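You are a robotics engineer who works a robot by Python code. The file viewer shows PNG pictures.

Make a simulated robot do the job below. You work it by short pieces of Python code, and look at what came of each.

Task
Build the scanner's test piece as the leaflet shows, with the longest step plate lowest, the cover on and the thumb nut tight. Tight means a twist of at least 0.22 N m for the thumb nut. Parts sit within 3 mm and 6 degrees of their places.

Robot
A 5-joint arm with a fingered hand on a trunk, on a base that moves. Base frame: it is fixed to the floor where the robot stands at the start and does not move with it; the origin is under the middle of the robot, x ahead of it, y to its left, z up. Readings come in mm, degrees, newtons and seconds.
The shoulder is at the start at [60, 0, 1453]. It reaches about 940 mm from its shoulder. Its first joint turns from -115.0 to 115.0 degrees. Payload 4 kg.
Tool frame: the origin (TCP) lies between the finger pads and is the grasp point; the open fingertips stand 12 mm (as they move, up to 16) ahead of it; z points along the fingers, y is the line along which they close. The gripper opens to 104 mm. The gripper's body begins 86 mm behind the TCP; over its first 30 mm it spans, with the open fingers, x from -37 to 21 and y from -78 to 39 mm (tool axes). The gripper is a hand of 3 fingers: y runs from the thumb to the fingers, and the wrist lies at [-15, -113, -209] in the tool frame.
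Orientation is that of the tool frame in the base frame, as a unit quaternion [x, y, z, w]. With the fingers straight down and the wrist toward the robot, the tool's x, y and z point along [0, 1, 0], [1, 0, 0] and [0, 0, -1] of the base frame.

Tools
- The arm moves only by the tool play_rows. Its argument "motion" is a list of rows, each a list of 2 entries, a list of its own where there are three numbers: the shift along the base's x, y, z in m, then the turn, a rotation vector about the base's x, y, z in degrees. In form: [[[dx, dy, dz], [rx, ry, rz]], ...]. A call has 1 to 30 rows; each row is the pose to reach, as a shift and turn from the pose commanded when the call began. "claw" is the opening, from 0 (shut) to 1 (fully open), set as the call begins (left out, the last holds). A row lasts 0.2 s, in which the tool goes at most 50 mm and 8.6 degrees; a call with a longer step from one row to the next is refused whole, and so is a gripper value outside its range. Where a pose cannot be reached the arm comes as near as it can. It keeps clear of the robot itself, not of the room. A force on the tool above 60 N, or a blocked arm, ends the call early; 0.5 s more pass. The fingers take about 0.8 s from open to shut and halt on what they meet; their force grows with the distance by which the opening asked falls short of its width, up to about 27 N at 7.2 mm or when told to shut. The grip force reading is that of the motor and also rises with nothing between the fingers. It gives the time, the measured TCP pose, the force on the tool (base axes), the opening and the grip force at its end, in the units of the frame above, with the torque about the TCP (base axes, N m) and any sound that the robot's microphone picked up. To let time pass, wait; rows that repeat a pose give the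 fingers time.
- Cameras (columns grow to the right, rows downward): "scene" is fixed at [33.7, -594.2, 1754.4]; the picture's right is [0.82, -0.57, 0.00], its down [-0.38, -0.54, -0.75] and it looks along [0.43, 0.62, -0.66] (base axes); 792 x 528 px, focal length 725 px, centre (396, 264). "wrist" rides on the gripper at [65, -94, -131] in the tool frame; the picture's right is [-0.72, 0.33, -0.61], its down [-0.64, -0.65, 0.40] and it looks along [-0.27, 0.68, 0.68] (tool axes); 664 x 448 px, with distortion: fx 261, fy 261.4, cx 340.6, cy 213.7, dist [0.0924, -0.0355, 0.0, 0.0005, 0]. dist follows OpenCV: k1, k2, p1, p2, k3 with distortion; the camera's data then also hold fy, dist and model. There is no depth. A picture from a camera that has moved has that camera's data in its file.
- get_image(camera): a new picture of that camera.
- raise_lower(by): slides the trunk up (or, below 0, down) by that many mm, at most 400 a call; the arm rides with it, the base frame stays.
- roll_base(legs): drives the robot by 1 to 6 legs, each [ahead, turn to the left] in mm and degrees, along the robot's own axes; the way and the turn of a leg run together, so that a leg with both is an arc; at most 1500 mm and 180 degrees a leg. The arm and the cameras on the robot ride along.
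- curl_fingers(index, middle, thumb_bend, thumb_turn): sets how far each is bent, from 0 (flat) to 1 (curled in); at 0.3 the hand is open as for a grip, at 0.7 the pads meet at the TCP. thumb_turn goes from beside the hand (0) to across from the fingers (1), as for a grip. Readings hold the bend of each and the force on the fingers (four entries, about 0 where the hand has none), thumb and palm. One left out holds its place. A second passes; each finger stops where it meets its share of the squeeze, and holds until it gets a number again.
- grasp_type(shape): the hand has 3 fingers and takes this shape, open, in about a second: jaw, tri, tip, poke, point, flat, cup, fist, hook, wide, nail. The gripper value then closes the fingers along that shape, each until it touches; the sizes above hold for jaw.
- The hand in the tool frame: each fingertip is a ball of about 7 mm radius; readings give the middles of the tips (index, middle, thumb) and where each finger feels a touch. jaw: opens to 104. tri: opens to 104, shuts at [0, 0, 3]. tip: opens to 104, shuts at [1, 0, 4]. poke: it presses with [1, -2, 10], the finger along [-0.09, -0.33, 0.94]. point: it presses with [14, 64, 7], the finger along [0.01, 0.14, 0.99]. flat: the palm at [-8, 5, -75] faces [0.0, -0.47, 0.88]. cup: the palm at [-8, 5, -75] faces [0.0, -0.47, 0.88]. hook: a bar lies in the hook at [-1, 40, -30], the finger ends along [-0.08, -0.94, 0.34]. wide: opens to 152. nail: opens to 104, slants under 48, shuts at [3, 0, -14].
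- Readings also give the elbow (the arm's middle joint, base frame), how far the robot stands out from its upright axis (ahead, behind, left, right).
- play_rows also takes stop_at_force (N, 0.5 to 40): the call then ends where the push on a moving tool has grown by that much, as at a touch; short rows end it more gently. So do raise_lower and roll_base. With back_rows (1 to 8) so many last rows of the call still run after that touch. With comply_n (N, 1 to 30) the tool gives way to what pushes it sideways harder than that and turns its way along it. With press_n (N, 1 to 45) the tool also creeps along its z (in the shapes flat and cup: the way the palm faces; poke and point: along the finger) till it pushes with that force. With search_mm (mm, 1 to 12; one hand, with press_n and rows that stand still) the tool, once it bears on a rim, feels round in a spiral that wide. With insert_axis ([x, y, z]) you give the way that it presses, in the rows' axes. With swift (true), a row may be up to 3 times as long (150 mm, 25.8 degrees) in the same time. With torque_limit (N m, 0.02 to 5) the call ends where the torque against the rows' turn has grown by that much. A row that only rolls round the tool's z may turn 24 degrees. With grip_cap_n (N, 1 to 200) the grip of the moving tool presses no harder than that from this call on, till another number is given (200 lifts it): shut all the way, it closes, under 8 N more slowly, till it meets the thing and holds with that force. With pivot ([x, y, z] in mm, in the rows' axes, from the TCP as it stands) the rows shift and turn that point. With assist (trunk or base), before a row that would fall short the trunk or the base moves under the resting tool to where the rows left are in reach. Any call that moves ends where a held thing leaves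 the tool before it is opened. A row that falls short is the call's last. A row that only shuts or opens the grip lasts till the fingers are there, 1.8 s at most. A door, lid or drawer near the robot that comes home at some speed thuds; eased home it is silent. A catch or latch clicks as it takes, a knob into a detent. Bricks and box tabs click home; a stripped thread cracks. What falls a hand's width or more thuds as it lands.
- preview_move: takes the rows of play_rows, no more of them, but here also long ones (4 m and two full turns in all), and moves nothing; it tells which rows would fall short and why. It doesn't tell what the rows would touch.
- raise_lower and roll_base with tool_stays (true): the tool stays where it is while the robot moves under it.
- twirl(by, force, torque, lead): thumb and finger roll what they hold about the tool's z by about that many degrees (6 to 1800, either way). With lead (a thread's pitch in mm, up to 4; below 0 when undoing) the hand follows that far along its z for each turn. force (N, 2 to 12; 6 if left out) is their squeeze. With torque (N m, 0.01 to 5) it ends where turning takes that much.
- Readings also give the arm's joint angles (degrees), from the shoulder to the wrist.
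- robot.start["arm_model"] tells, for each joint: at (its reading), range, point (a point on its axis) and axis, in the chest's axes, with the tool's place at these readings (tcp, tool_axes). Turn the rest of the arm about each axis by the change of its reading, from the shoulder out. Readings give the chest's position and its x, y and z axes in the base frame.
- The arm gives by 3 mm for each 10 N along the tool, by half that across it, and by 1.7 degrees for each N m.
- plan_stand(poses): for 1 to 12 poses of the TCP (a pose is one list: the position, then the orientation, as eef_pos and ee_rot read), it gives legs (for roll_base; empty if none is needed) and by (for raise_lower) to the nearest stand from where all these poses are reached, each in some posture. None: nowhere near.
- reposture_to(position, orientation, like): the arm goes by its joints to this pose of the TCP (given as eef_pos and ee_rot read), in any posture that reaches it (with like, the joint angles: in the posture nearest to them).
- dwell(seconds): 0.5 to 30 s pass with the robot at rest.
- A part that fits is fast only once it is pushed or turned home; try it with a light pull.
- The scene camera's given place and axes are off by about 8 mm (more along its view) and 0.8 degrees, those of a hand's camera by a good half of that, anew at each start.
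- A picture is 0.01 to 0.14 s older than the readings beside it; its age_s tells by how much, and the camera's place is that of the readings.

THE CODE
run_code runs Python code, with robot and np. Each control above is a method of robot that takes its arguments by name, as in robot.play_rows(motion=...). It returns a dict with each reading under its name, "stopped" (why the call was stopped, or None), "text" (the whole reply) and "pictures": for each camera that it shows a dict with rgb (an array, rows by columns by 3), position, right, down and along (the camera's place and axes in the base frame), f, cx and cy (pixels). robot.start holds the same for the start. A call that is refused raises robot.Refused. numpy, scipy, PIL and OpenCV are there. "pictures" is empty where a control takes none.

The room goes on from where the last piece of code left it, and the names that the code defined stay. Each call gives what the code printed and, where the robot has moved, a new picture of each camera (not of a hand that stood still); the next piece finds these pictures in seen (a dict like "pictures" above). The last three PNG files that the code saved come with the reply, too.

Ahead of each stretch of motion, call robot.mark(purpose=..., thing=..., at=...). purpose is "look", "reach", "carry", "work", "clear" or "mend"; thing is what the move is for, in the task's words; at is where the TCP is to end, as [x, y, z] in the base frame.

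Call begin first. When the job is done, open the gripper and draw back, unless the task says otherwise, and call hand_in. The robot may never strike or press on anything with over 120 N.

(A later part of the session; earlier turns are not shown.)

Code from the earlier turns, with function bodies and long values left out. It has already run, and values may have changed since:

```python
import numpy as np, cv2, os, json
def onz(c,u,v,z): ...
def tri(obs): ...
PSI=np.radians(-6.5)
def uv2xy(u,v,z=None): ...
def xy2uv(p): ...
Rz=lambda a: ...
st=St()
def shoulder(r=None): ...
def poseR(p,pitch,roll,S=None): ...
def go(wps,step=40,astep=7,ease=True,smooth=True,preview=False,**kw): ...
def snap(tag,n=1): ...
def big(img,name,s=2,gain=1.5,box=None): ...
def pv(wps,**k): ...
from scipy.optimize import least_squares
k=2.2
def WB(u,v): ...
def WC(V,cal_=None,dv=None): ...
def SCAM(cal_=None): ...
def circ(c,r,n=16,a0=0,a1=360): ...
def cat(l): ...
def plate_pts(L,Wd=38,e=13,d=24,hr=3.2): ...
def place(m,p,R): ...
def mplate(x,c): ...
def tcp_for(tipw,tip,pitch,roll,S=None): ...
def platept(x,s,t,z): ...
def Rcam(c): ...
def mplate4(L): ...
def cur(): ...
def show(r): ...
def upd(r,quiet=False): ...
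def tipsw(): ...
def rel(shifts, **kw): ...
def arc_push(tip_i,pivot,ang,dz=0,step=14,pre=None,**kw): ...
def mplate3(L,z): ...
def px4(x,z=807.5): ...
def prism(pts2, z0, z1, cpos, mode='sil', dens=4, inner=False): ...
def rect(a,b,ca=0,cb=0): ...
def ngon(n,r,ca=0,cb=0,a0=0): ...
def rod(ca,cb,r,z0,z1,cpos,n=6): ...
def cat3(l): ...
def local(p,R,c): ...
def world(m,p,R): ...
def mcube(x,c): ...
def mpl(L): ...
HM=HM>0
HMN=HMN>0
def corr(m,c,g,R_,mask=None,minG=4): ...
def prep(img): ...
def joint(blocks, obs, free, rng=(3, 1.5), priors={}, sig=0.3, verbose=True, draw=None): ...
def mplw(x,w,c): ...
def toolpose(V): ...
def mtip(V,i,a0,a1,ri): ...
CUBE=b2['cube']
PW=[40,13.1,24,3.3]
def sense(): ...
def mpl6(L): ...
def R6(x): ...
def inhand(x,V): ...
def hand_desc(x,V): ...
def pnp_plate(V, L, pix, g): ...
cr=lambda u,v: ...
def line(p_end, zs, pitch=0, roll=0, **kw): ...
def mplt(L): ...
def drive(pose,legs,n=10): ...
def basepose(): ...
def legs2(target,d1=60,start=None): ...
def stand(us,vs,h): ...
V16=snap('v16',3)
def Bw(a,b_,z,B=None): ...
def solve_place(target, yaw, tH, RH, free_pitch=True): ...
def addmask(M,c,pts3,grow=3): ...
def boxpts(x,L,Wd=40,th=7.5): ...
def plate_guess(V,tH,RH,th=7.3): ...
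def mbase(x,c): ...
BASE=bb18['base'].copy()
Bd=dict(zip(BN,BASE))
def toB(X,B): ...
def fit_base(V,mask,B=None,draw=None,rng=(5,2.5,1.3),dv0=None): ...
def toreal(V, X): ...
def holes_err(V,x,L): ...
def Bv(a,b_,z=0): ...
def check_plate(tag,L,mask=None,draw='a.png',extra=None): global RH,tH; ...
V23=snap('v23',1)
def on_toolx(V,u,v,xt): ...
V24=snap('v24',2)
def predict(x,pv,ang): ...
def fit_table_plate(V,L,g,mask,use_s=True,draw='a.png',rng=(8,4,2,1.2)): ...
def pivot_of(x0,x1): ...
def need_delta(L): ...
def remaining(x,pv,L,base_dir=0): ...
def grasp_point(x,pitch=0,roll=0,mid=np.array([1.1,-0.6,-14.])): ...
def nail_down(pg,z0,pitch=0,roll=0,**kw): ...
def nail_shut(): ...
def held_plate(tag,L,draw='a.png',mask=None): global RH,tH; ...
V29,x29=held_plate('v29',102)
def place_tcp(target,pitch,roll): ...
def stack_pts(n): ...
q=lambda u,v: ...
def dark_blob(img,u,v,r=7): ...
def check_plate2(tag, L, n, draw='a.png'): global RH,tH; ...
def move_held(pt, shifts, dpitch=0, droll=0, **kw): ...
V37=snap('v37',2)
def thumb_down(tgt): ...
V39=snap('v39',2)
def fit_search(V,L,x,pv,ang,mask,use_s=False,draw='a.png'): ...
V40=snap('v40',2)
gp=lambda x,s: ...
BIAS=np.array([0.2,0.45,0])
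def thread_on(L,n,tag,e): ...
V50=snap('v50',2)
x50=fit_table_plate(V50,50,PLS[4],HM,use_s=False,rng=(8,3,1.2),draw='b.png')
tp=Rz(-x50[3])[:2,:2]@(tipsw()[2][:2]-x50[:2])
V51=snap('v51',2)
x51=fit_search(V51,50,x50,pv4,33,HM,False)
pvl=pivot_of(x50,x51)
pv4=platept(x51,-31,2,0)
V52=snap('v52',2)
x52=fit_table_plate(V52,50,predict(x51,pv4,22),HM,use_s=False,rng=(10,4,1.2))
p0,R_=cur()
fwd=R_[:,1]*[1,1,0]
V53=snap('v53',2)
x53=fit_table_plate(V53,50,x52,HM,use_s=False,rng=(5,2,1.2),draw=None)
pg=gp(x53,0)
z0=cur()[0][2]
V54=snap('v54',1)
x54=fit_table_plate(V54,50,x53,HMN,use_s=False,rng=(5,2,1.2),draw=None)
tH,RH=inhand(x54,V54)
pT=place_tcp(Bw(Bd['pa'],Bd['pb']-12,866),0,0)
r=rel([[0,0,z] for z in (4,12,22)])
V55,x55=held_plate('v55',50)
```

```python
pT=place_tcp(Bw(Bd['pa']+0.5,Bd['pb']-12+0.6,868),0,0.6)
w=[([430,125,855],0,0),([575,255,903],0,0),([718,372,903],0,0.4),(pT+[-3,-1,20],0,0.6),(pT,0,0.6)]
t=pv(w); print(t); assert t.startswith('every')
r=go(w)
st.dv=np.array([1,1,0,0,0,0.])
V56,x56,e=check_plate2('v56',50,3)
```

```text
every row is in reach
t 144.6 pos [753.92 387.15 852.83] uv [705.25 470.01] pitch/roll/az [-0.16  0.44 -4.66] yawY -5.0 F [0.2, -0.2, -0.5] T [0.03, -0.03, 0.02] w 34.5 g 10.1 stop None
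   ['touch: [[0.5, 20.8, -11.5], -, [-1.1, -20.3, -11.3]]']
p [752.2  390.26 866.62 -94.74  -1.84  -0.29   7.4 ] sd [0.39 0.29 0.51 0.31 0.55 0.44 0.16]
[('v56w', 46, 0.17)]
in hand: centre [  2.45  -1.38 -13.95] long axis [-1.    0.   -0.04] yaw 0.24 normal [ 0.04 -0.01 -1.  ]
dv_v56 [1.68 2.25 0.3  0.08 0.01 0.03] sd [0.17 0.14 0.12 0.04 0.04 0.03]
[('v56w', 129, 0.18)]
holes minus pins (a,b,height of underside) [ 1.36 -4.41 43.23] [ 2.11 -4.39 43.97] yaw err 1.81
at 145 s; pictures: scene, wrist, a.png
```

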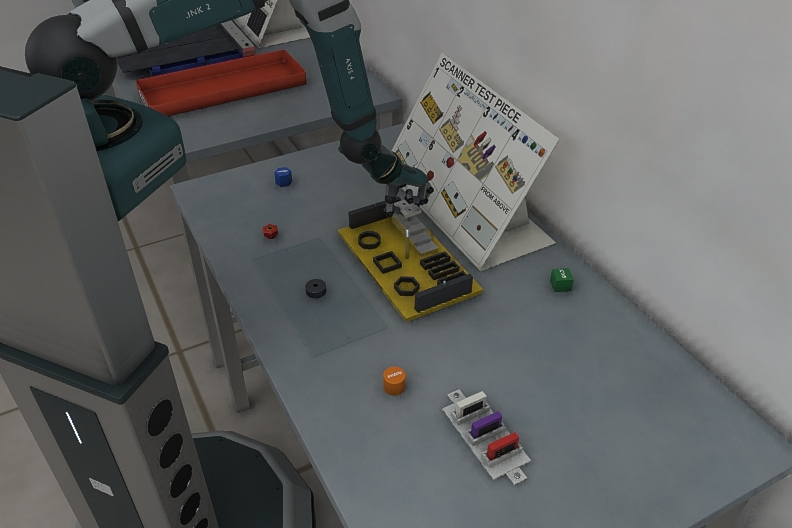

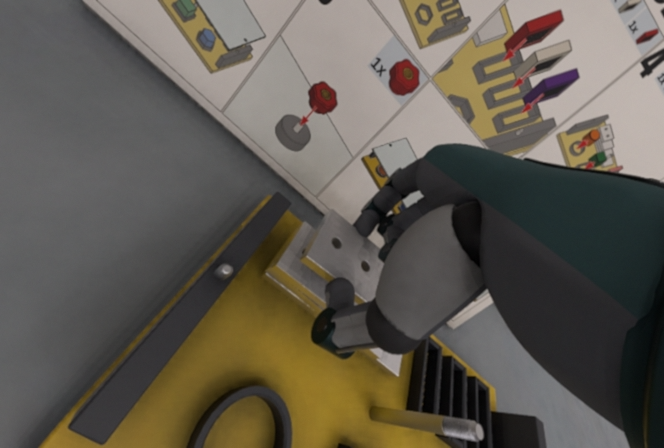

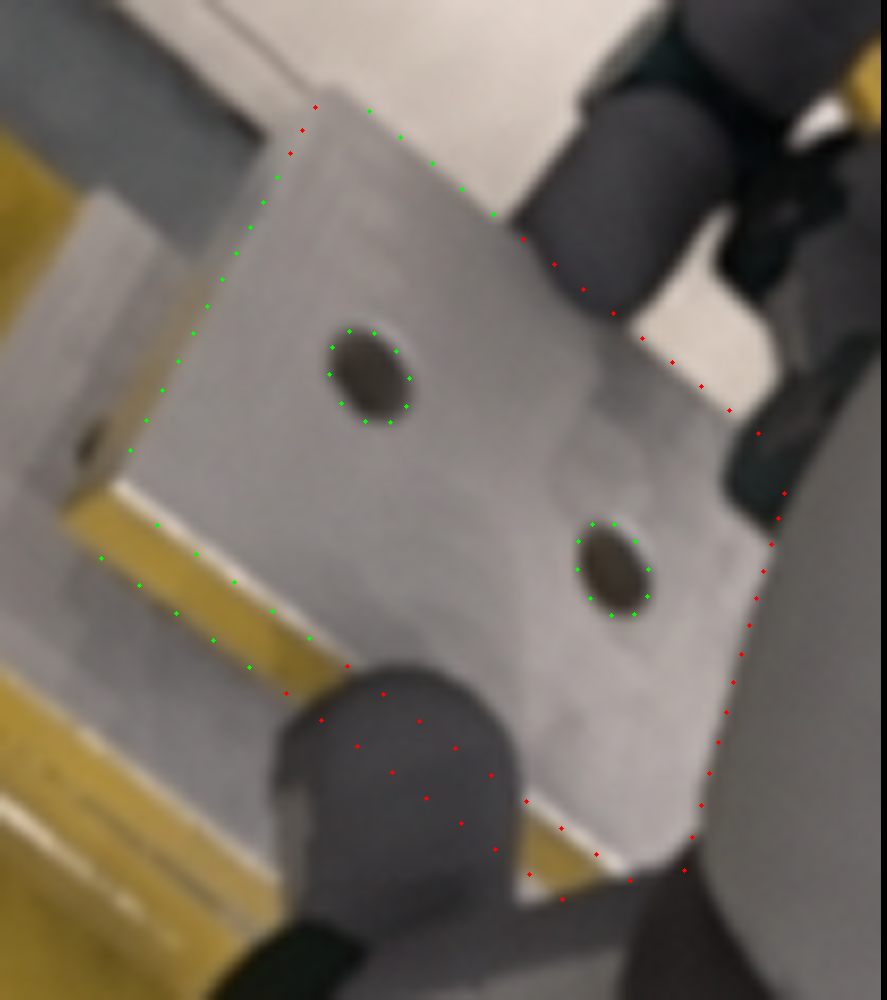

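```python
m=e.mean(0)-BIAS; mid=tH+RH@[0,0,-4]
r=move_held(mid,[Bv(-m[0]*.7,-m[1]*.7,-2.5),Bv(-m[0],-m[1],-(m[2]-37.5))],droll=2.2)
V57,x57,e=check_plate2('v57',50,3); m=e.mean(0)-BIAS
if np.hypot(m[0],m[1])<1.8:
    r=rel([Bv(-m[0],-m[1],-z) for z in (1,3,5,7,9)],stop_at_force=4)
    V58,x58,e=check_plate2('v58',50,3)
```

```text
t 145.4 pos [752.75 391.21 847.26] uv [703.63 473.91] pitch/roll/az [-0.05  2.27 -4.37] yawY -6.1 F [-0.1, 0.7, -0.4] T [-0.02, -0.01, -0.01] w 34.5 g 9.8 stop None
   ['touch: [[-0.6, 20.4, -12.1], -, [-1.2, -19.9, -11.1]]']
p [750.74 393.36 860.89 -95.82  -1.2   -0.37   7.42] sd [0.36 0.26 0.47 0.29 0.54 0.42 0.16]
[('v57w', 47, 0.16)]
in hand: centre [  2.31  -1.15 -13.67] long axis [-1.    0.01 -0.04] yaw 0.29 normal [ 0.04 -0.01 -1.  ]
dv_v57 [ 0.11  1.36  0.69  0.18 -0.01 -0.  ] sd [0.14 0.14 0.1  0.04 0.04 0.03]
[('v57w', 135, 0.12)]
holes minus pins (a,b,height of underside) [ 0.23  0.43 36.78] [ 0.57  0.44 37.23] yaw err 0.81
t 147.1 pos [752.73 392.27 842.76] uv [703.48 474.96] pitch/roll/az [ 0.05  2.35 -4.2 ] yawY -6.1 F [1.2, -1.3, 0.7] T [-0.01, 0.01, 0.0] w 34.6 g 9.6 stop stopped in row 5: the force on the tool changed by as much as was asked; the commanded pose now lies on the row's line, as far along as the tool got
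   ['touch: [[0.3, 19.2, -12.5], -, [-1.7, -19.6, -11.4]]', "stopped in row 5: the force on the tool changed by as much as was asked; the commanded pose now lies on the row's line, as far along as the tool got"]
p [751.93 393.67 857.56 -95.47  -1.15  -0.62   7.44] sd [0.35 0.26 0.47 0.28 0.53 0.42 0.15]
[('v58w', 46, 0.14)]
in hand: centre [  2.01  -1.12 -14.31] long axis [-1.    0.01 -0.04] yaw 0.57 normal [ 0.04 -0.01 -1.  ]
dv_v58 [-0.1   2.32  0.36  0.08 -0.02  0.04] sd [0.14 0.14 0.1  0.05 0.04 0.03]
[('v58w', 136, 0.12)]
holes minus pins (a,b,height of underside) [ 0.21  0.36 33.04] [ 0.66  0.37 33.47] yaw err 1.08
at 147 s; pictures: scene, wrist, a.png
```

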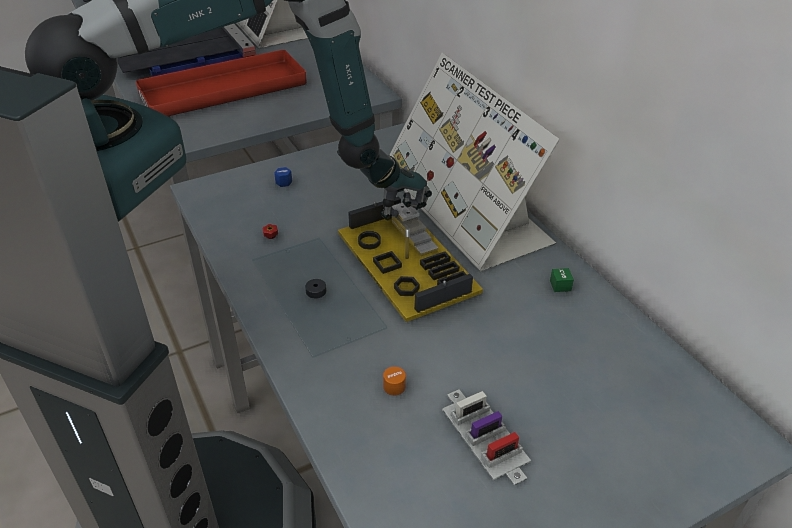

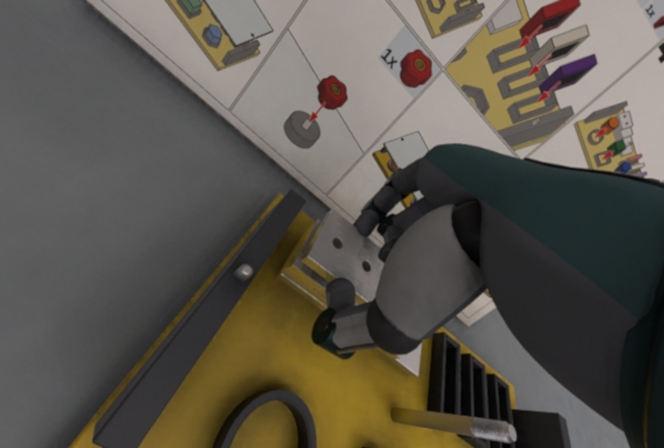

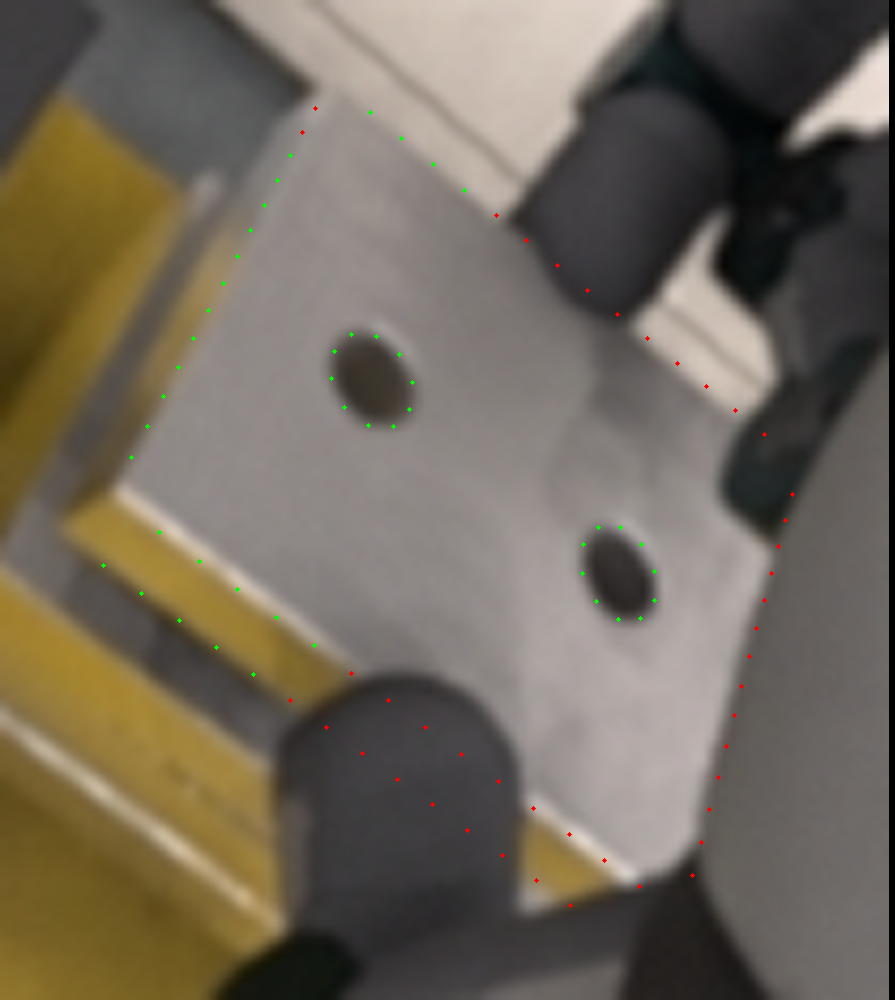

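```python
r=rel([Bv(0.7,-0.7,-z) for z in (0,2,4,6,8,9.5,11,12.5,14)],stop_at_force=4)
V59,x59,e=check_plate2('v59',50,3)
```

```text
t 149.5 pos [752.4  391.9  831.88] uv [703.2  474.55] pitch/roll/az [-0.03  2.41 -4.21] yawY -6.2 F [0.6, -2.7, 0.2] T [0.03, -0.02, -0.04] w 34.6 g 10.1 stop stopped in row 9: the force on the tool changed by as much as was asked; the commanded pose now lies on the row's line, as far along as the tool got
   ['touch: [[0.6, 19.7, -12.2], -, [-0.9, -19.8, -11.1]]', "stopped in row 9: the force on the tool changed by as much as was asked; the commanded pose now lies on the row's line, as far along as the tool got"]
p [750.03 394.53 847.33 -95.74   0.33  -0.51   7.6 ] sd [0.37 0.27 0.48 0.27 0.51 0.39 0.2 ]
[('v59w', 39, 0.07)]
in hand: centre [  2.7   -1.79 -15.39] long axis [-1.    0.01 -0.02] yaw 0.45 normal [ 0.02 -0.01 -1.  ]
dv_v59 [ 1.02  1.72  1.01  0.16 -0.04 -0.05] sd [0.14 0.13 0.1  0.04 0.04 0.03]
[('v59w', 135, 0.18)]
holes minus pins (a,b,height of underside) [-0.41  0.74 23.48] [-0.02  0.75 23.3 ] yaw err 0.93
at 150 s; pictures: scene, wrist, a.png
```

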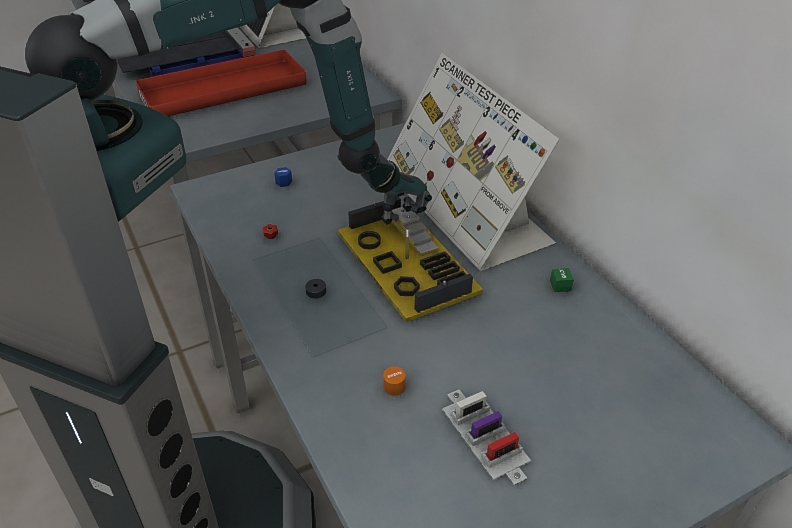

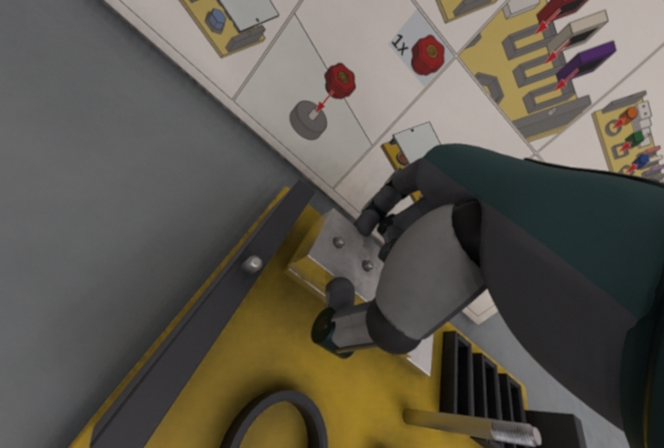

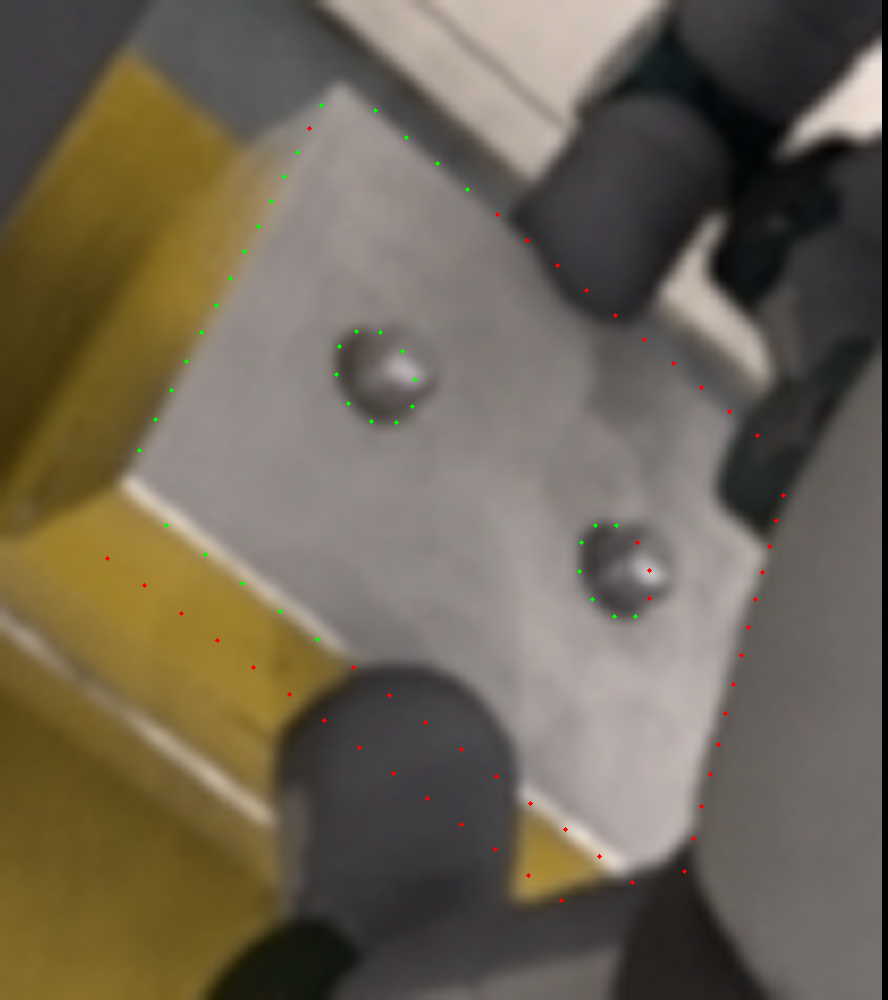

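```python
robot.mark(purpose='clear',thing='shortest step plate',at=[735,385,900])
r=rel([Bv(0,-0.5,0),Bv(0,-0.5,0.5),Bv(0,-0.5,6),Bv(0,-0.5,22),Bv(-5,-1,46),Bv(-20,-2,72)],claw=0.46)
V60=snap('v60',2); big(V60['w']['rgb'],'a.png',4,box=(180,150,430,370))
def mbox(x,d,c):
    # x: top centre, yaw, tilts ; d: half length, half thickness, height that shows
    R=R6(x); m=prism(rect(d[0],d[1]),-d[2],0,local(x[:3],R,c),'vis',[8,3,8,3]); keep=m[0][:,2]>-d[2]+0.01
    return world((m[0],m[1],m[2]&keep),x[:3],R)
cc=lambda u,v:(SCAM(),435+u/10,382+v/10)
for n,pts in [('white',[(218,207),(473,88),(520,145),(255,262)]),('purple',[(375,410),(635,288),(673,345),(410,462)]),('red',[(533,635),(800,498),(843,555),(575,685)])]:
    X=np.array([onz(*cc(*p),838) for p in pts]); print(n,X.mean(0),np.linalg.norm(X[1]-X[0]),np.linalg.norm(X[2]-X[1]))
print(tri([cc(218,207),(WC(V39),226,167)]),tri([cc(473,88),(WC(V39),194,88)]))
big(V39['w']['rgb'],'b.png',5,box=(60,70,360,240))
```

```text
t 151.2 pos [732.32 392.59 902.35] uv [683.17 472.97] pitch/roll/az [ 0.09  2.22 -4.37] yawY -6.1 F [0.1, 0.2, 0.8] T [-0.02, -0.01, 0.0] w 48.2 g 0.1 stop None
white [558.02 -62.54 838.  ] 49.362999137955 13.37102338330706
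purple [ 553.1  -107.14  838.  ] 49.101798228110994 12.070649082593008
red [ 547.46 -152.42  838.  ] 50.28569685623696 11.754095848840388
(array([535.96, -51.82, 834.12]), [0.3481074538424349, 0.34810745384257663]) (array([581.99, -59.63, 839.36]), [0.5559472812690117, 0.5559472812691106])
at 151 s; pictures: scene, wrist, a.png, b.png
```

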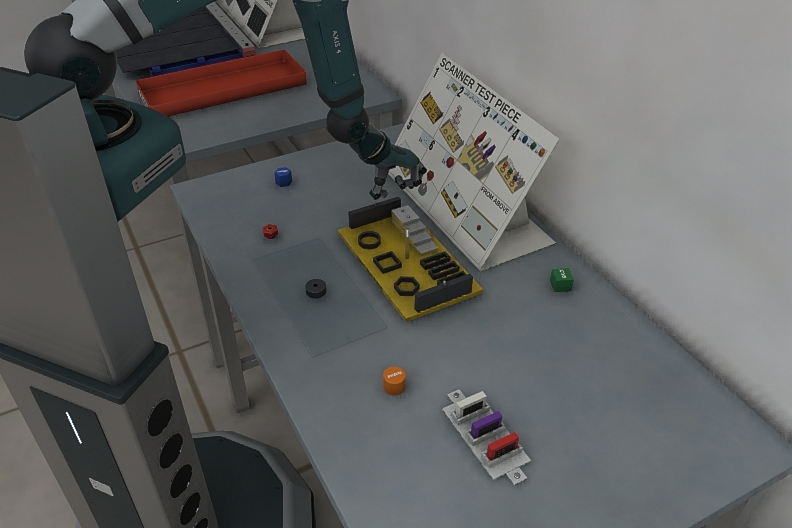

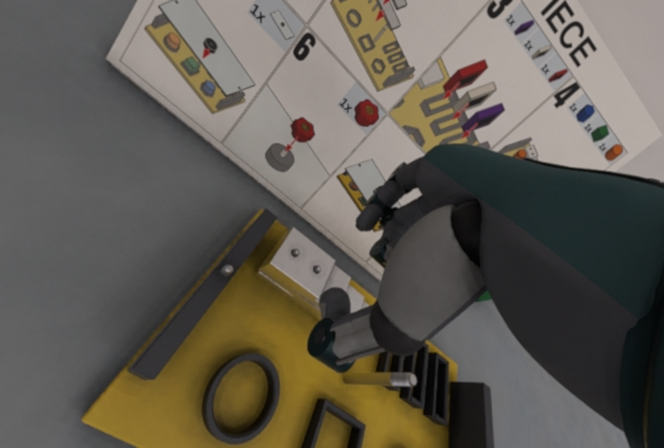

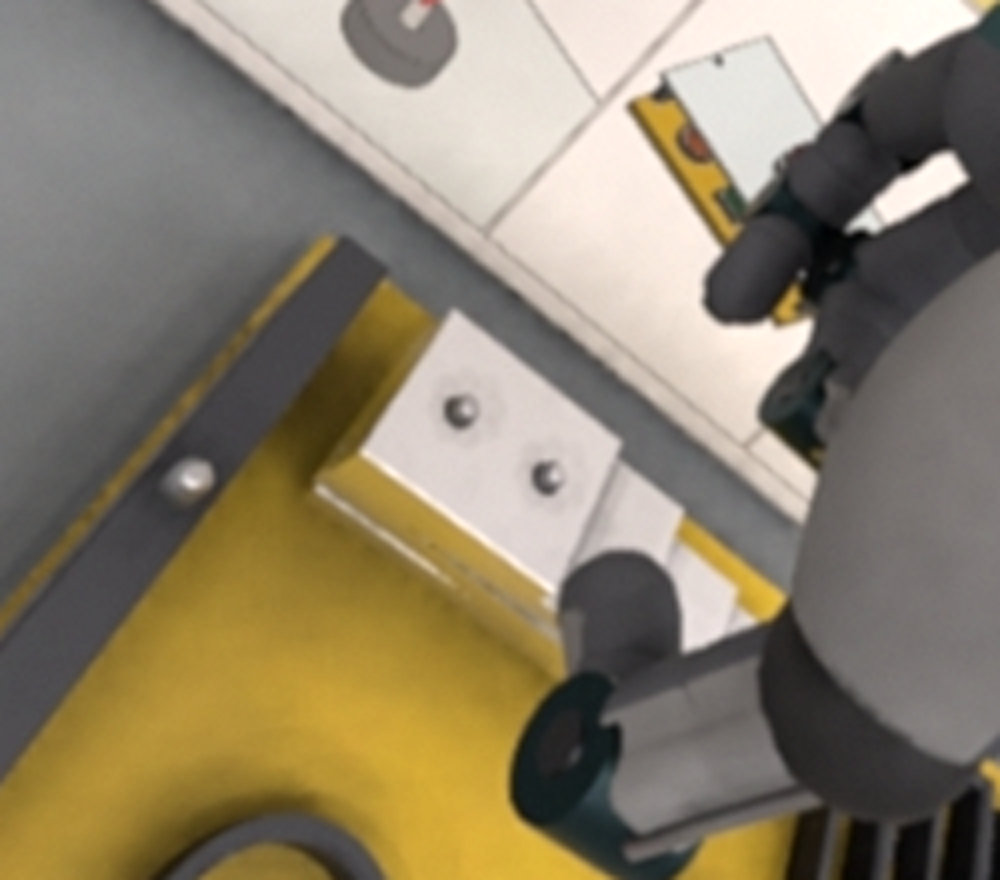

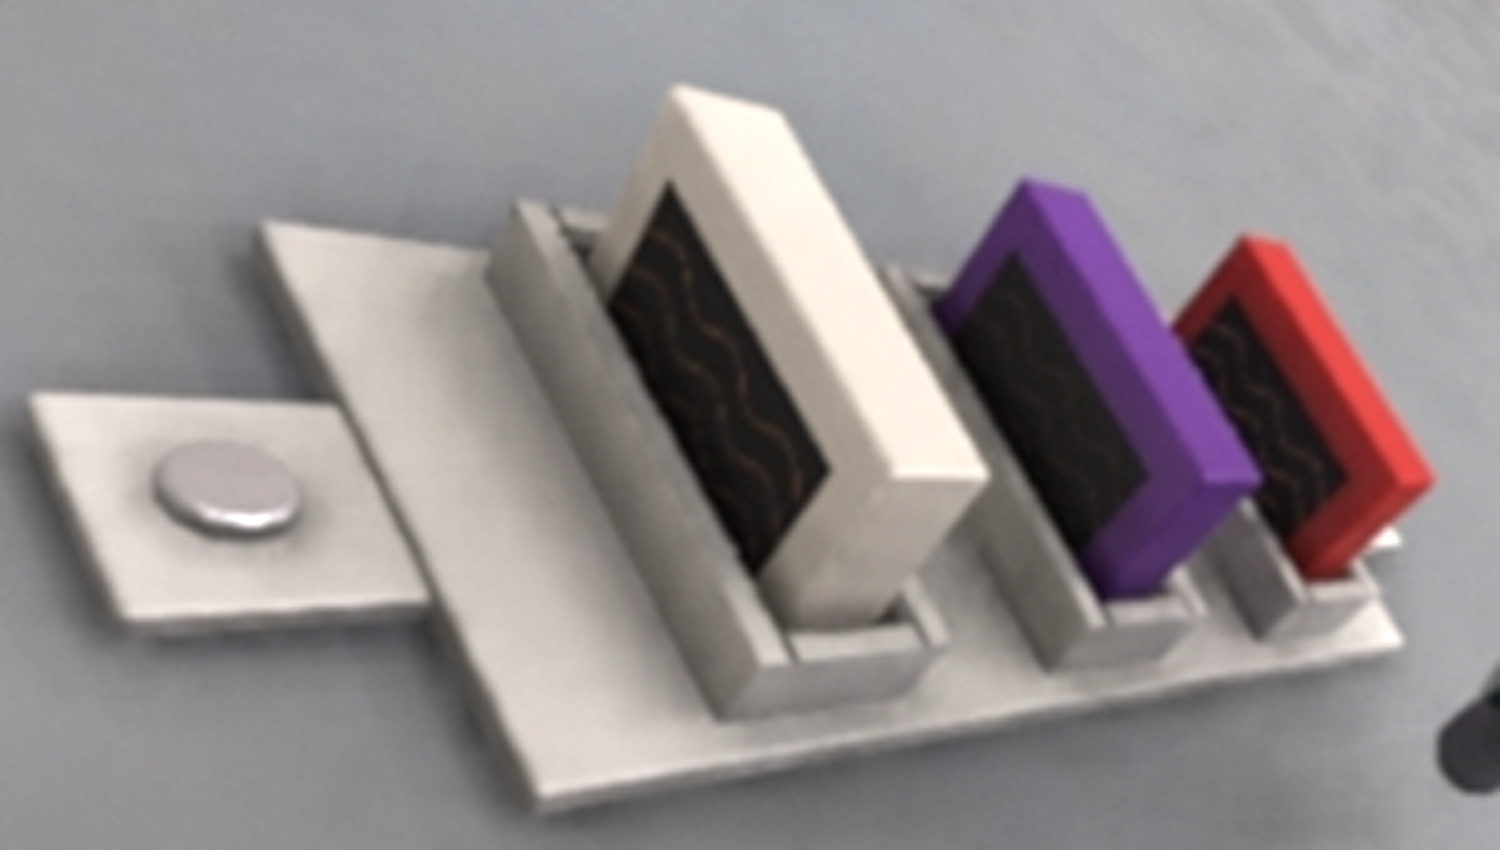

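```python
CARD={}
bl={'w':np.array([558,-62.5,838.5,-6.5,0,0]),'p':np.array([553,-107,838.5,-6.5,0,0]),'r':np.array([547.5,-152,838.5,-6.5,0,0]),'d':np.array([25,6,22.])}
vs=[V37,V39,V50,V40]; pri={'d':([25,6,22],[2,2,0.01])}
for V in vs: bl['dv_'+V['tag']]=np.zeros(6); pri['dv_'+V['tag']]=(np.zeros(6),[1,1,1,.1,.1,.1])
ob=[(mbox,(n,'d'),V,'w',HM) for n in 'wpr' for V in vs]+[(mbox,(n,'d'),V16,'s',None) for n in 'wpr']
b=joint(bl,ob,['w','p','r','d']+['dv_'+V['tag'] for V in vs],rng=(4,2,1.2),priors=pri,draw=('a.png',[1,5,9,12]))
CARD={n:b[n] for n in 'wpr'}; CD=b['d']
for n in 'wpr': print(n,xy2uv(CARD[n]))
def mhex(x,c):
    p=x[:3];R=Rz(x[3]); return world(prism(ngon(6,x[4]/np.cos(np.pi/6),0,0,30),0,x[5],local(p,R,c),'sil',5),p,R)
def mcyl(x,c):
    p=x[:3];cp=local(p,np.eye(3),c); l=[]
    for z,far in((x[4],True),(0,False)):
        Pn,Tn=circ([0,0,z],x[3],36); F=((cp[:2]-Pn[:,:2])*Pn[:,:2]).sum(1)>0; l.append((Pn,Tn,F!=far))
    l.append(rod(0,0,x[3],0,x[4],cp,5)); return world(cat3(l),p,np.eye(3))
t=tri([(SCAM(),283,172),(WC(V16),695/k,908/k),(WC(V24),252,166)]); print(t)
best=None
for yw in range(0,60,10):
    bb=joint({'h':np.array([t[0][0],t[0][1],801,yw,17,30.])},[(mhex,'h',V16,'w',None),(mhex,'h',V24,'w',None)],[('h',[0,1,3])],rng=(8,4),verbose=False)['h']
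    sc=sum(corr(mhex(bb,WC(V)),WC(V),prep(V['w']['rgb']),1.5,None,10)[2].sum() for V in(V16,V24))
    if best is None or sc>best[0]: best=(sc,bb)
HEX=joint({'h':best[1]},[(mhex,'h',V,'w',None) for V in(V16,V23,V24,V29)]+[(mhex,'h',V16,'s',None)],['h'],rng=(4,2,1.2),draw=('b.png',[0,2,3,4]))['h']; print(xy2uv(HEX),HEX[3]+6.5)
t=tri([(SCAM(),394.7,375),(WC(V50),150,148),(WC(V37),175,220)]); print(t)
CYL=joint({'c':np.array([t[0][0],t[0][1],801,19,30.])},[(mcyl,'c',V,'w',None) for V in(V37,V50,V52,V55)]+[(mcyl,'c',V16,'s',None)],['c'],rng=(6,3,1.2),draw=('c.png',[0,1,3,4]))['c']; print(xy2uv(CYL)); print(xy2uv(CUBE),CUBE)
```

```text
w [557.08 -62.98 839.92  -5.68  -1.65  -0.63] sd [0.28 0.28 0.44 0.26 0.41 0.2 ]
p [ 551.65 -108.08  839.83   -5.77    0.21   -0.27] sd [0.27 0.25 0.45 0.26 0.38 0.18]
r [ 546.49 -152.9   839.86   -6.45    0.25   -0.04] sd [0.28 0.23 0.46 0.22 0.32 0.17]
d [24.67  5.69 22.  ] sd [0.07 0.04 0.01]
dv_v37 [-0.88  0.1  -0.27  0.01 -0.01  0.02] sd [0.59 0.43 0.64 0.08 0.08 0.09]
dv_v39 [-0.45 -0.95  0.65  0.05 -0.   -0.01] sd [0.56 0.29 0.42 0.07 0.08 0.08]
dv_v50 [ 0.57  0.22  0.14  0.02  0.01 -0.02] sd [0.6  0.5  0.63 0.07 0.08 0.09]
dv_v40 [ 0.73  0.01 -0.19 -0.05  0.03  0.01] sd [0.61 0.37 0.46 0.09 0.09 0.09]
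[('v37w', 28, 0.22), ('v39w', 25, 0.07), ('v50w', 29, 0.11), ('v40w', 0, None), ('v37w', 30, 0.14), ('v39w', 28, 0.17), ('v50w', 30, 0.13), ('v40w', 15, 0.2), ('v37w', 30, 0.07), ('v39w', 30, 0.08), ('v50w', 30, 0.08), ('v40w', 31, 0.11), ('v16s', 28, 0.15), ('v16s', 30, 0.13), ('v16s', 30, 0.08)]
w [560.63   0.49]
p [560.34 -44.93]
r [560.28 -90.05]
(array([624.28, 701.56, 831.41]), [1.3576466560644322, 0.8572829945837264, 0.8277644796342243])
h [624.21 701.38 801.41  68.42  17.04  29.91] sd [0.05 0.06 0.13 0.29 0.04 0.16]
[('v16w', 18, 0.86), ('v23w', 23, 0.37), ('v24w', 31, 0.13), ('v29w', 20, 0.12), ('v16s', 35, 0.29)]
[540.8  767.53] 74.92172648932693
(array([490.28,  56.04, 829.36]), [0.6477584238704023, 0.6039071543768696, 0.34748150169639885])
c [489.09  55.67 798.87  18.61  31.41] sd [0.06 0.06 0.12 0.04 0.14]
[('v37w', 22, 0.68), ('v50w', 32, 0.32), ('v52w', 16, 0.8), ('v55w', 46, 0.15), ('v16s', 46, 0.12)]
[479.65 110.68]
[885.11 179.41] [899.73  78.06 801.67 -28.9   16.77  30.46]
at 151 s; pictures: a.png, b.png, c.png
```

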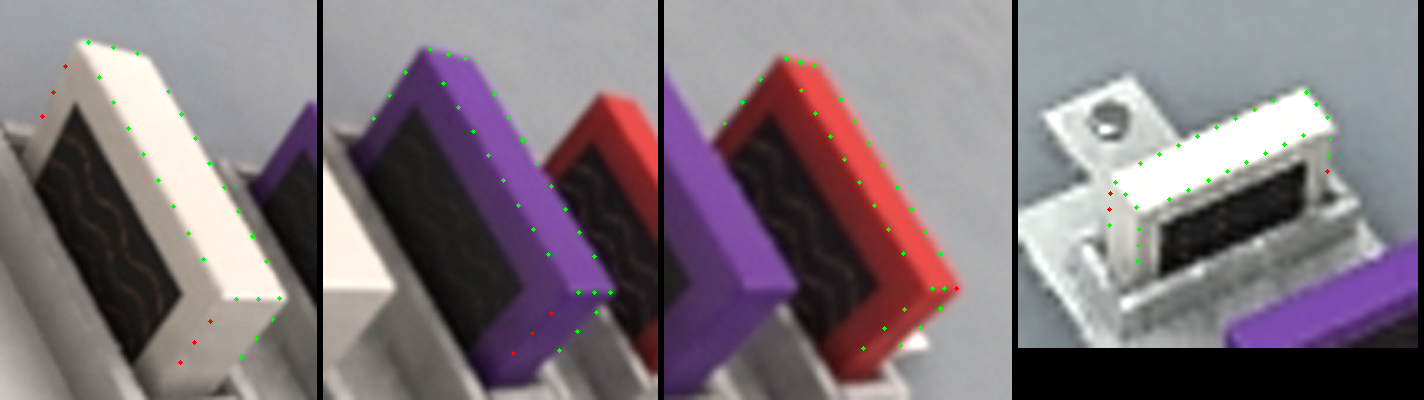

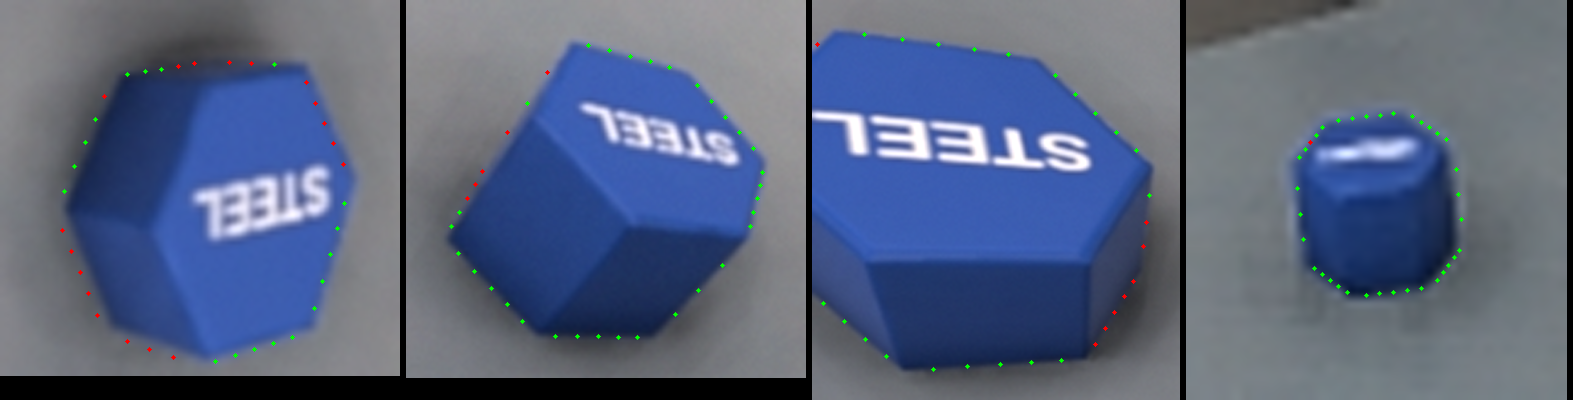

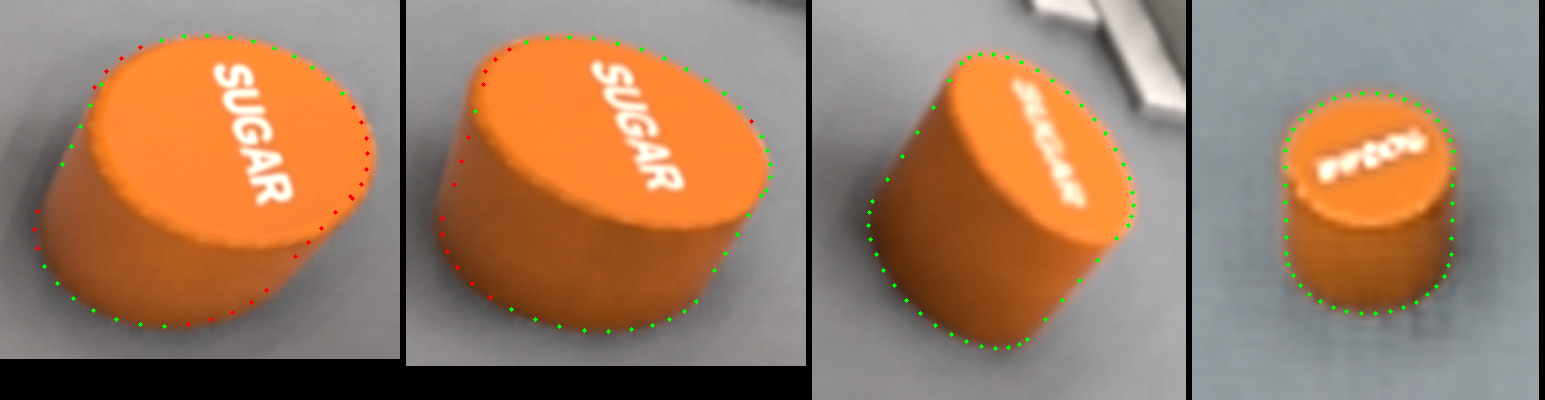

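```python
def rail_stand(vs,h=75.):
    vb=vs-60*np.sin(np.radians(h)); ub=-45+(vb+164)/np.tan(np.radians(h)); return np.r_[uv2xy(ub,vb),h+np.degrees(PSI)]
tb=rail_stand(-45-15.6); lg=legs2(tb,-70); 
s=basepose(); so=least_squares(lambda x:(drive(s,[(-70,x[0]),(x[1],x[2])])[-1]-tb)*[1,1,5],[40,-470,0]); lg=[[-70.,float(so.x[0])],[float(so.x[1]),float(so.x[2])]]
tr=drive(s,lg); print(lg,tb); T=np.array([xy2uv(t) for t in tr]); print('legs',np.linalg.norm(T-[335,-287],axis=1).min(),np.linalg.norm(T-[335,816],axis=1).min())
loc=Rz(-s[2])[:2,:2]@(cur()[0][:2]-s[:2]); print(np.array([xy2uv(t[:2]+Rz(t[2])[:2,:2]@loc) for t in tr])[::2].round().T)
robot.mark(purpose='reach',thing='purple card',at=[552,-108,834])
r=upd(robot.grasp_type(shape='tip'),True); print(r['fingertips'],tipsw())
```

```text
[[-70.0, 39.90246732719077], [-471.01705570740245, -3.5414578515338504]] [ -46.03 -114.08   68.5 ]
legs 404.55832280083035 473.9840830948894
[[683. 657. 621. 577. 525. 466. 452. 437. 421. 403. 384.]
 [473. 542. 607. 667. 719. 764. 667. 570. 474. 377. 281.]]
[[-0.4, 58.2, 1.5], [-9.1, -4.1, -47.0], [-0.1, -58.5, 2.7]] [[790.72 385.95 900.6 ]
 [727.74 382.86 948.9 ]
 [674.73 398.79 899.44]]
at 152 s; pictures: scene, wrist
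```

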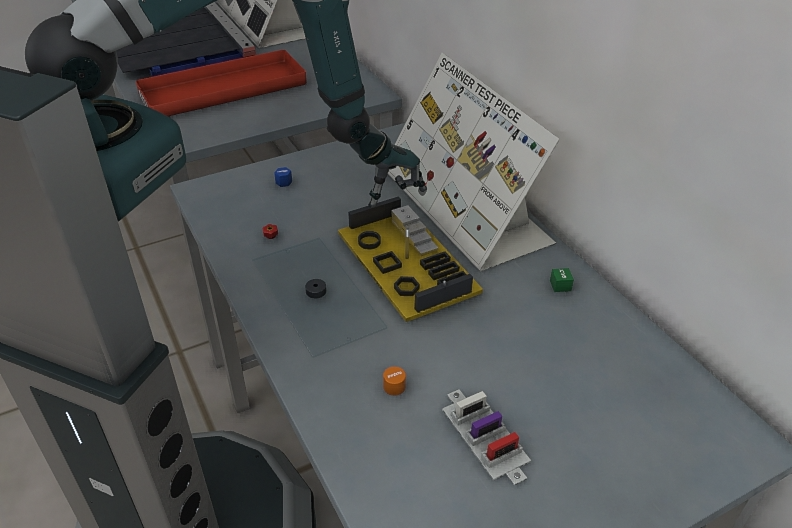

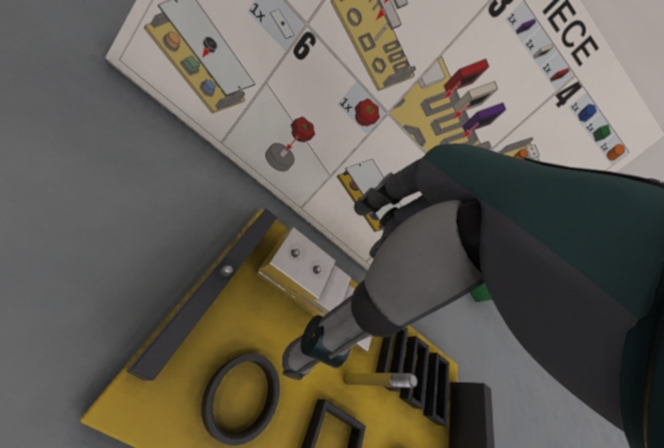

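```python
r=upd(robot.roll_base(legs=lg)); print(basepose(),tb,xy2uv(shoulder()))
assert r['stopped'] is None
midT=np.array([0,-0.3,3.0])
def card_tcp(x,dz): return tcp_for(x[:3]+[0,0,dz],midT,0,0)
pH=card_tcp(CARD['p'],20); print(pH,poseR(pH,0,0)[1])
r=go([(pH+[-12,110,38],0,0),(pH+[-1,22,20],0,0),(pH,0,0)],claw=0.64); print(r['fingertips'],tipsw())
V61=snap('v61',2); big(V61['w']['rgb'],'a.png',4,box=(200,170,450,420))
```

```text
t 158.8 pos [419.47 250.72 901.61] uv [388.39 296.6 ] pitch/roll/az [-0.02  2.32 32.79] yawY 30.9 F [-0.3, 0.4, 0.5] T [-0.04, 0.02, 0.0] w 91.4 g 0.1 stop None
[ -40.2  -104.15   69.12] [ -46.03 -114.08   68.5 ] [-10.76 -50.58]
[ 551.94 -108.12  862.83] -7.4491505936100335
t 162.2 pos [ 550.06 -108.87  863.42] uv [558.85 -45.91] pitch/roll/az [ 0.19  0.03 -7.47] yawY -7.5 F [0.1, -0.7, 0.9] T [-0.01, 0.03, 0.0] w 67.8 g 0.1 stop None
[[0.2, 39.9, 4.3], [-9.1, -4.1, -47.0], [0.5, -40.8, 2.9]] [[ 589.65 -113.92  859.25]
 [ 544.65 -117.3   910.41]
 [ 509.69 -103.03  860.39]]
at 162 s; pictures: scene, wrist, a.png
```

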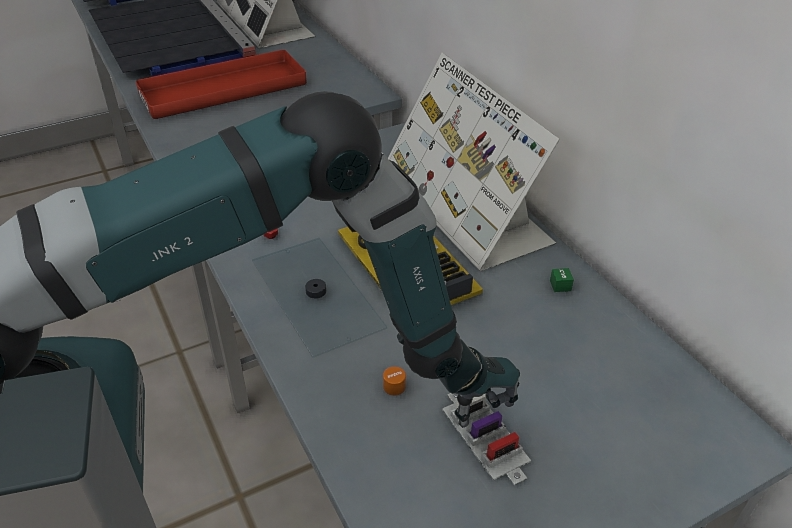

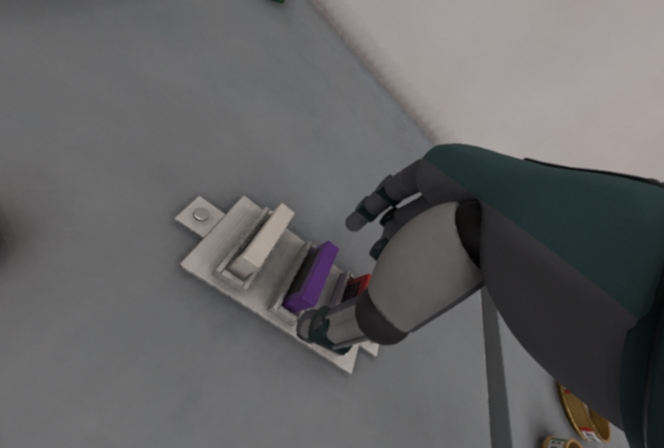

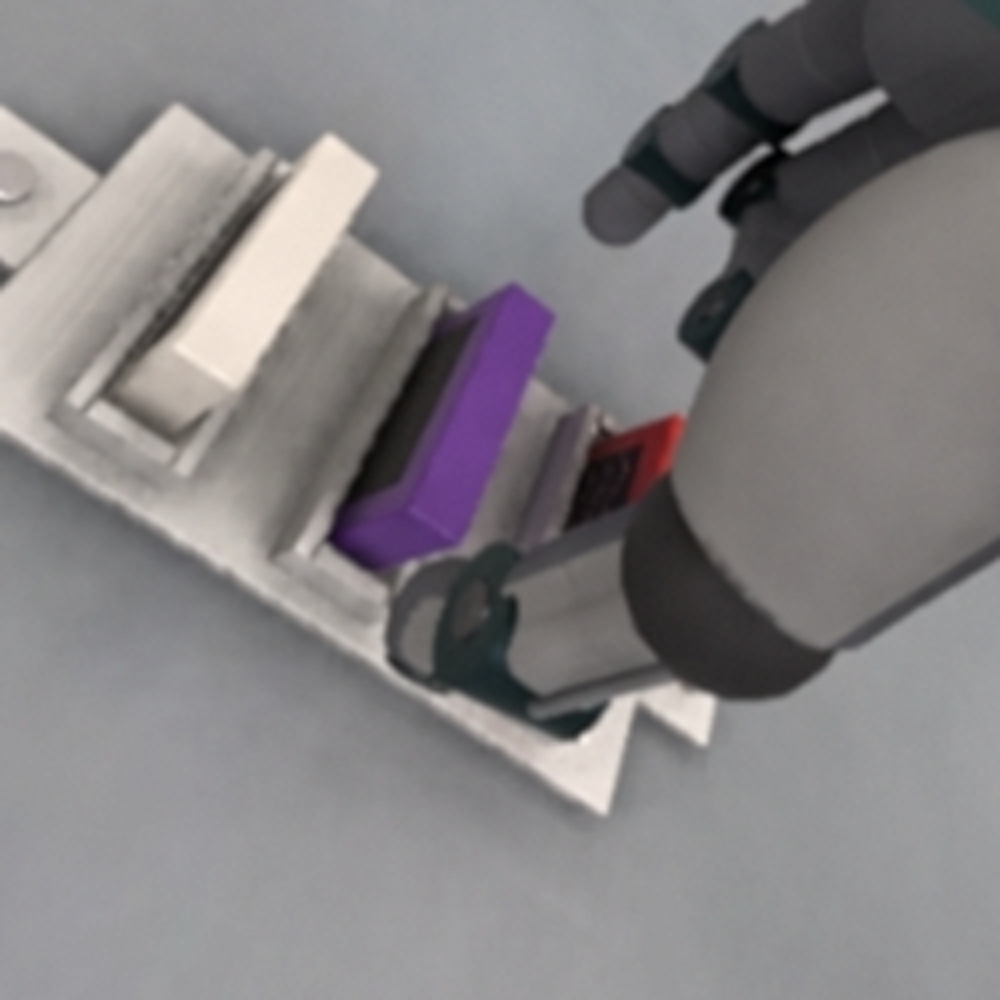

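```python
HT=np.zeros((448,664),np.uint8)
cv2.fillPoly(HT,[np.int32([[342,222],[355,192],[380,168],[430,140],[664,175],[664,448],[620,448],[540,375],[485,295],[410,340],[385,348],[345,358],[295,336],[295,308],[354,292],[369,260],[367,240],[352,235]])],1); HT=HT>0
def locate(V,items,mask,rng=(5,2.5,1.2),draw=None):
    # items: (model, params...) of things at known places -> the view's pose error
    n='dv_'+V['tag']; bl={n:np.zeros(6)}; ob=[]
    for i,it in enumerate(items):
        ks=[]
        for j,p_ in enumerate(it[1:]): bl['i%d_%d'%(i,j)]=p_; ks.append('i%d_%d'%(i,j))
        ob.append((it[0],tuple(ks),V,'w',mask))
    V['dv']=joint(bl,ob,[n],rng=rng,priors={n:(np.zeros(6),[2.5,2.5,2.5,.1,.1,.1])},draw=(draw,list(range(len(ob)))) if draw else None)[n]
    return realtool(V)
def realtool(V):
    p,R=toolpose(V); c0=WC(V);c1=WC(V,None,V['dv']); return toreal(V,p),Rcam(c1)@Rcam(c0).T@R
def card_pick(n,V,others):
    global tH,RH
    p,R=locate(V,[(mbox,CARD[m],CD) for m in [n]+others],HT,draw='a.png')
    want=CARD[n][:3]+[0,0,-9]-R@midT; d=want-p; print('move',d)
    return d
d=card_pick('p',V61,['w'])
r=rel([d*[1,1,0.15],d*[1,1,0.5],d*[1,1,0.85],d])
V62=snap('v62',2); d=card_pick('p',V62,['w']); print(tipsw())
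```

```text
dv_v61 [ 1.72 -3.07 -5.72  0.01 -0.01  0.01] sd [0.38 0.34 0.54 0.1  0.1  0.09]
[('v61w', 9, 0.17), ('v61w', 11, 0.15)]
move [  3.47  -0.66 -35.68]
t 163.4 pos [ 555.47 -108.64  827.14] uv [564.2  -45.06] pitch/roll/az [ 0.14  0.15 -7.39] yawY -7.5 F [-0.5, 0.1, 0.3] T [0.02, -0.03, 0.0] w 67.8 g 0.0 stop None
dv_v62 [-2.38 -0.53  0.61 -0.   -0.04 -0.05] sd [0.27 0.26 0.32 0.09 0.09 0.09]
[('v62w', 10, 0.1), ('v62w', 21, 0.29)]
move [-3.84 -1.01  7.45]
[[ 595.06 -113.67  822.94]
 [ 550.09 -117.15  874.12]
 [ 515.09 -102.78  824.14]]
at 163 s; pictures: scene, wrist, a.png
```

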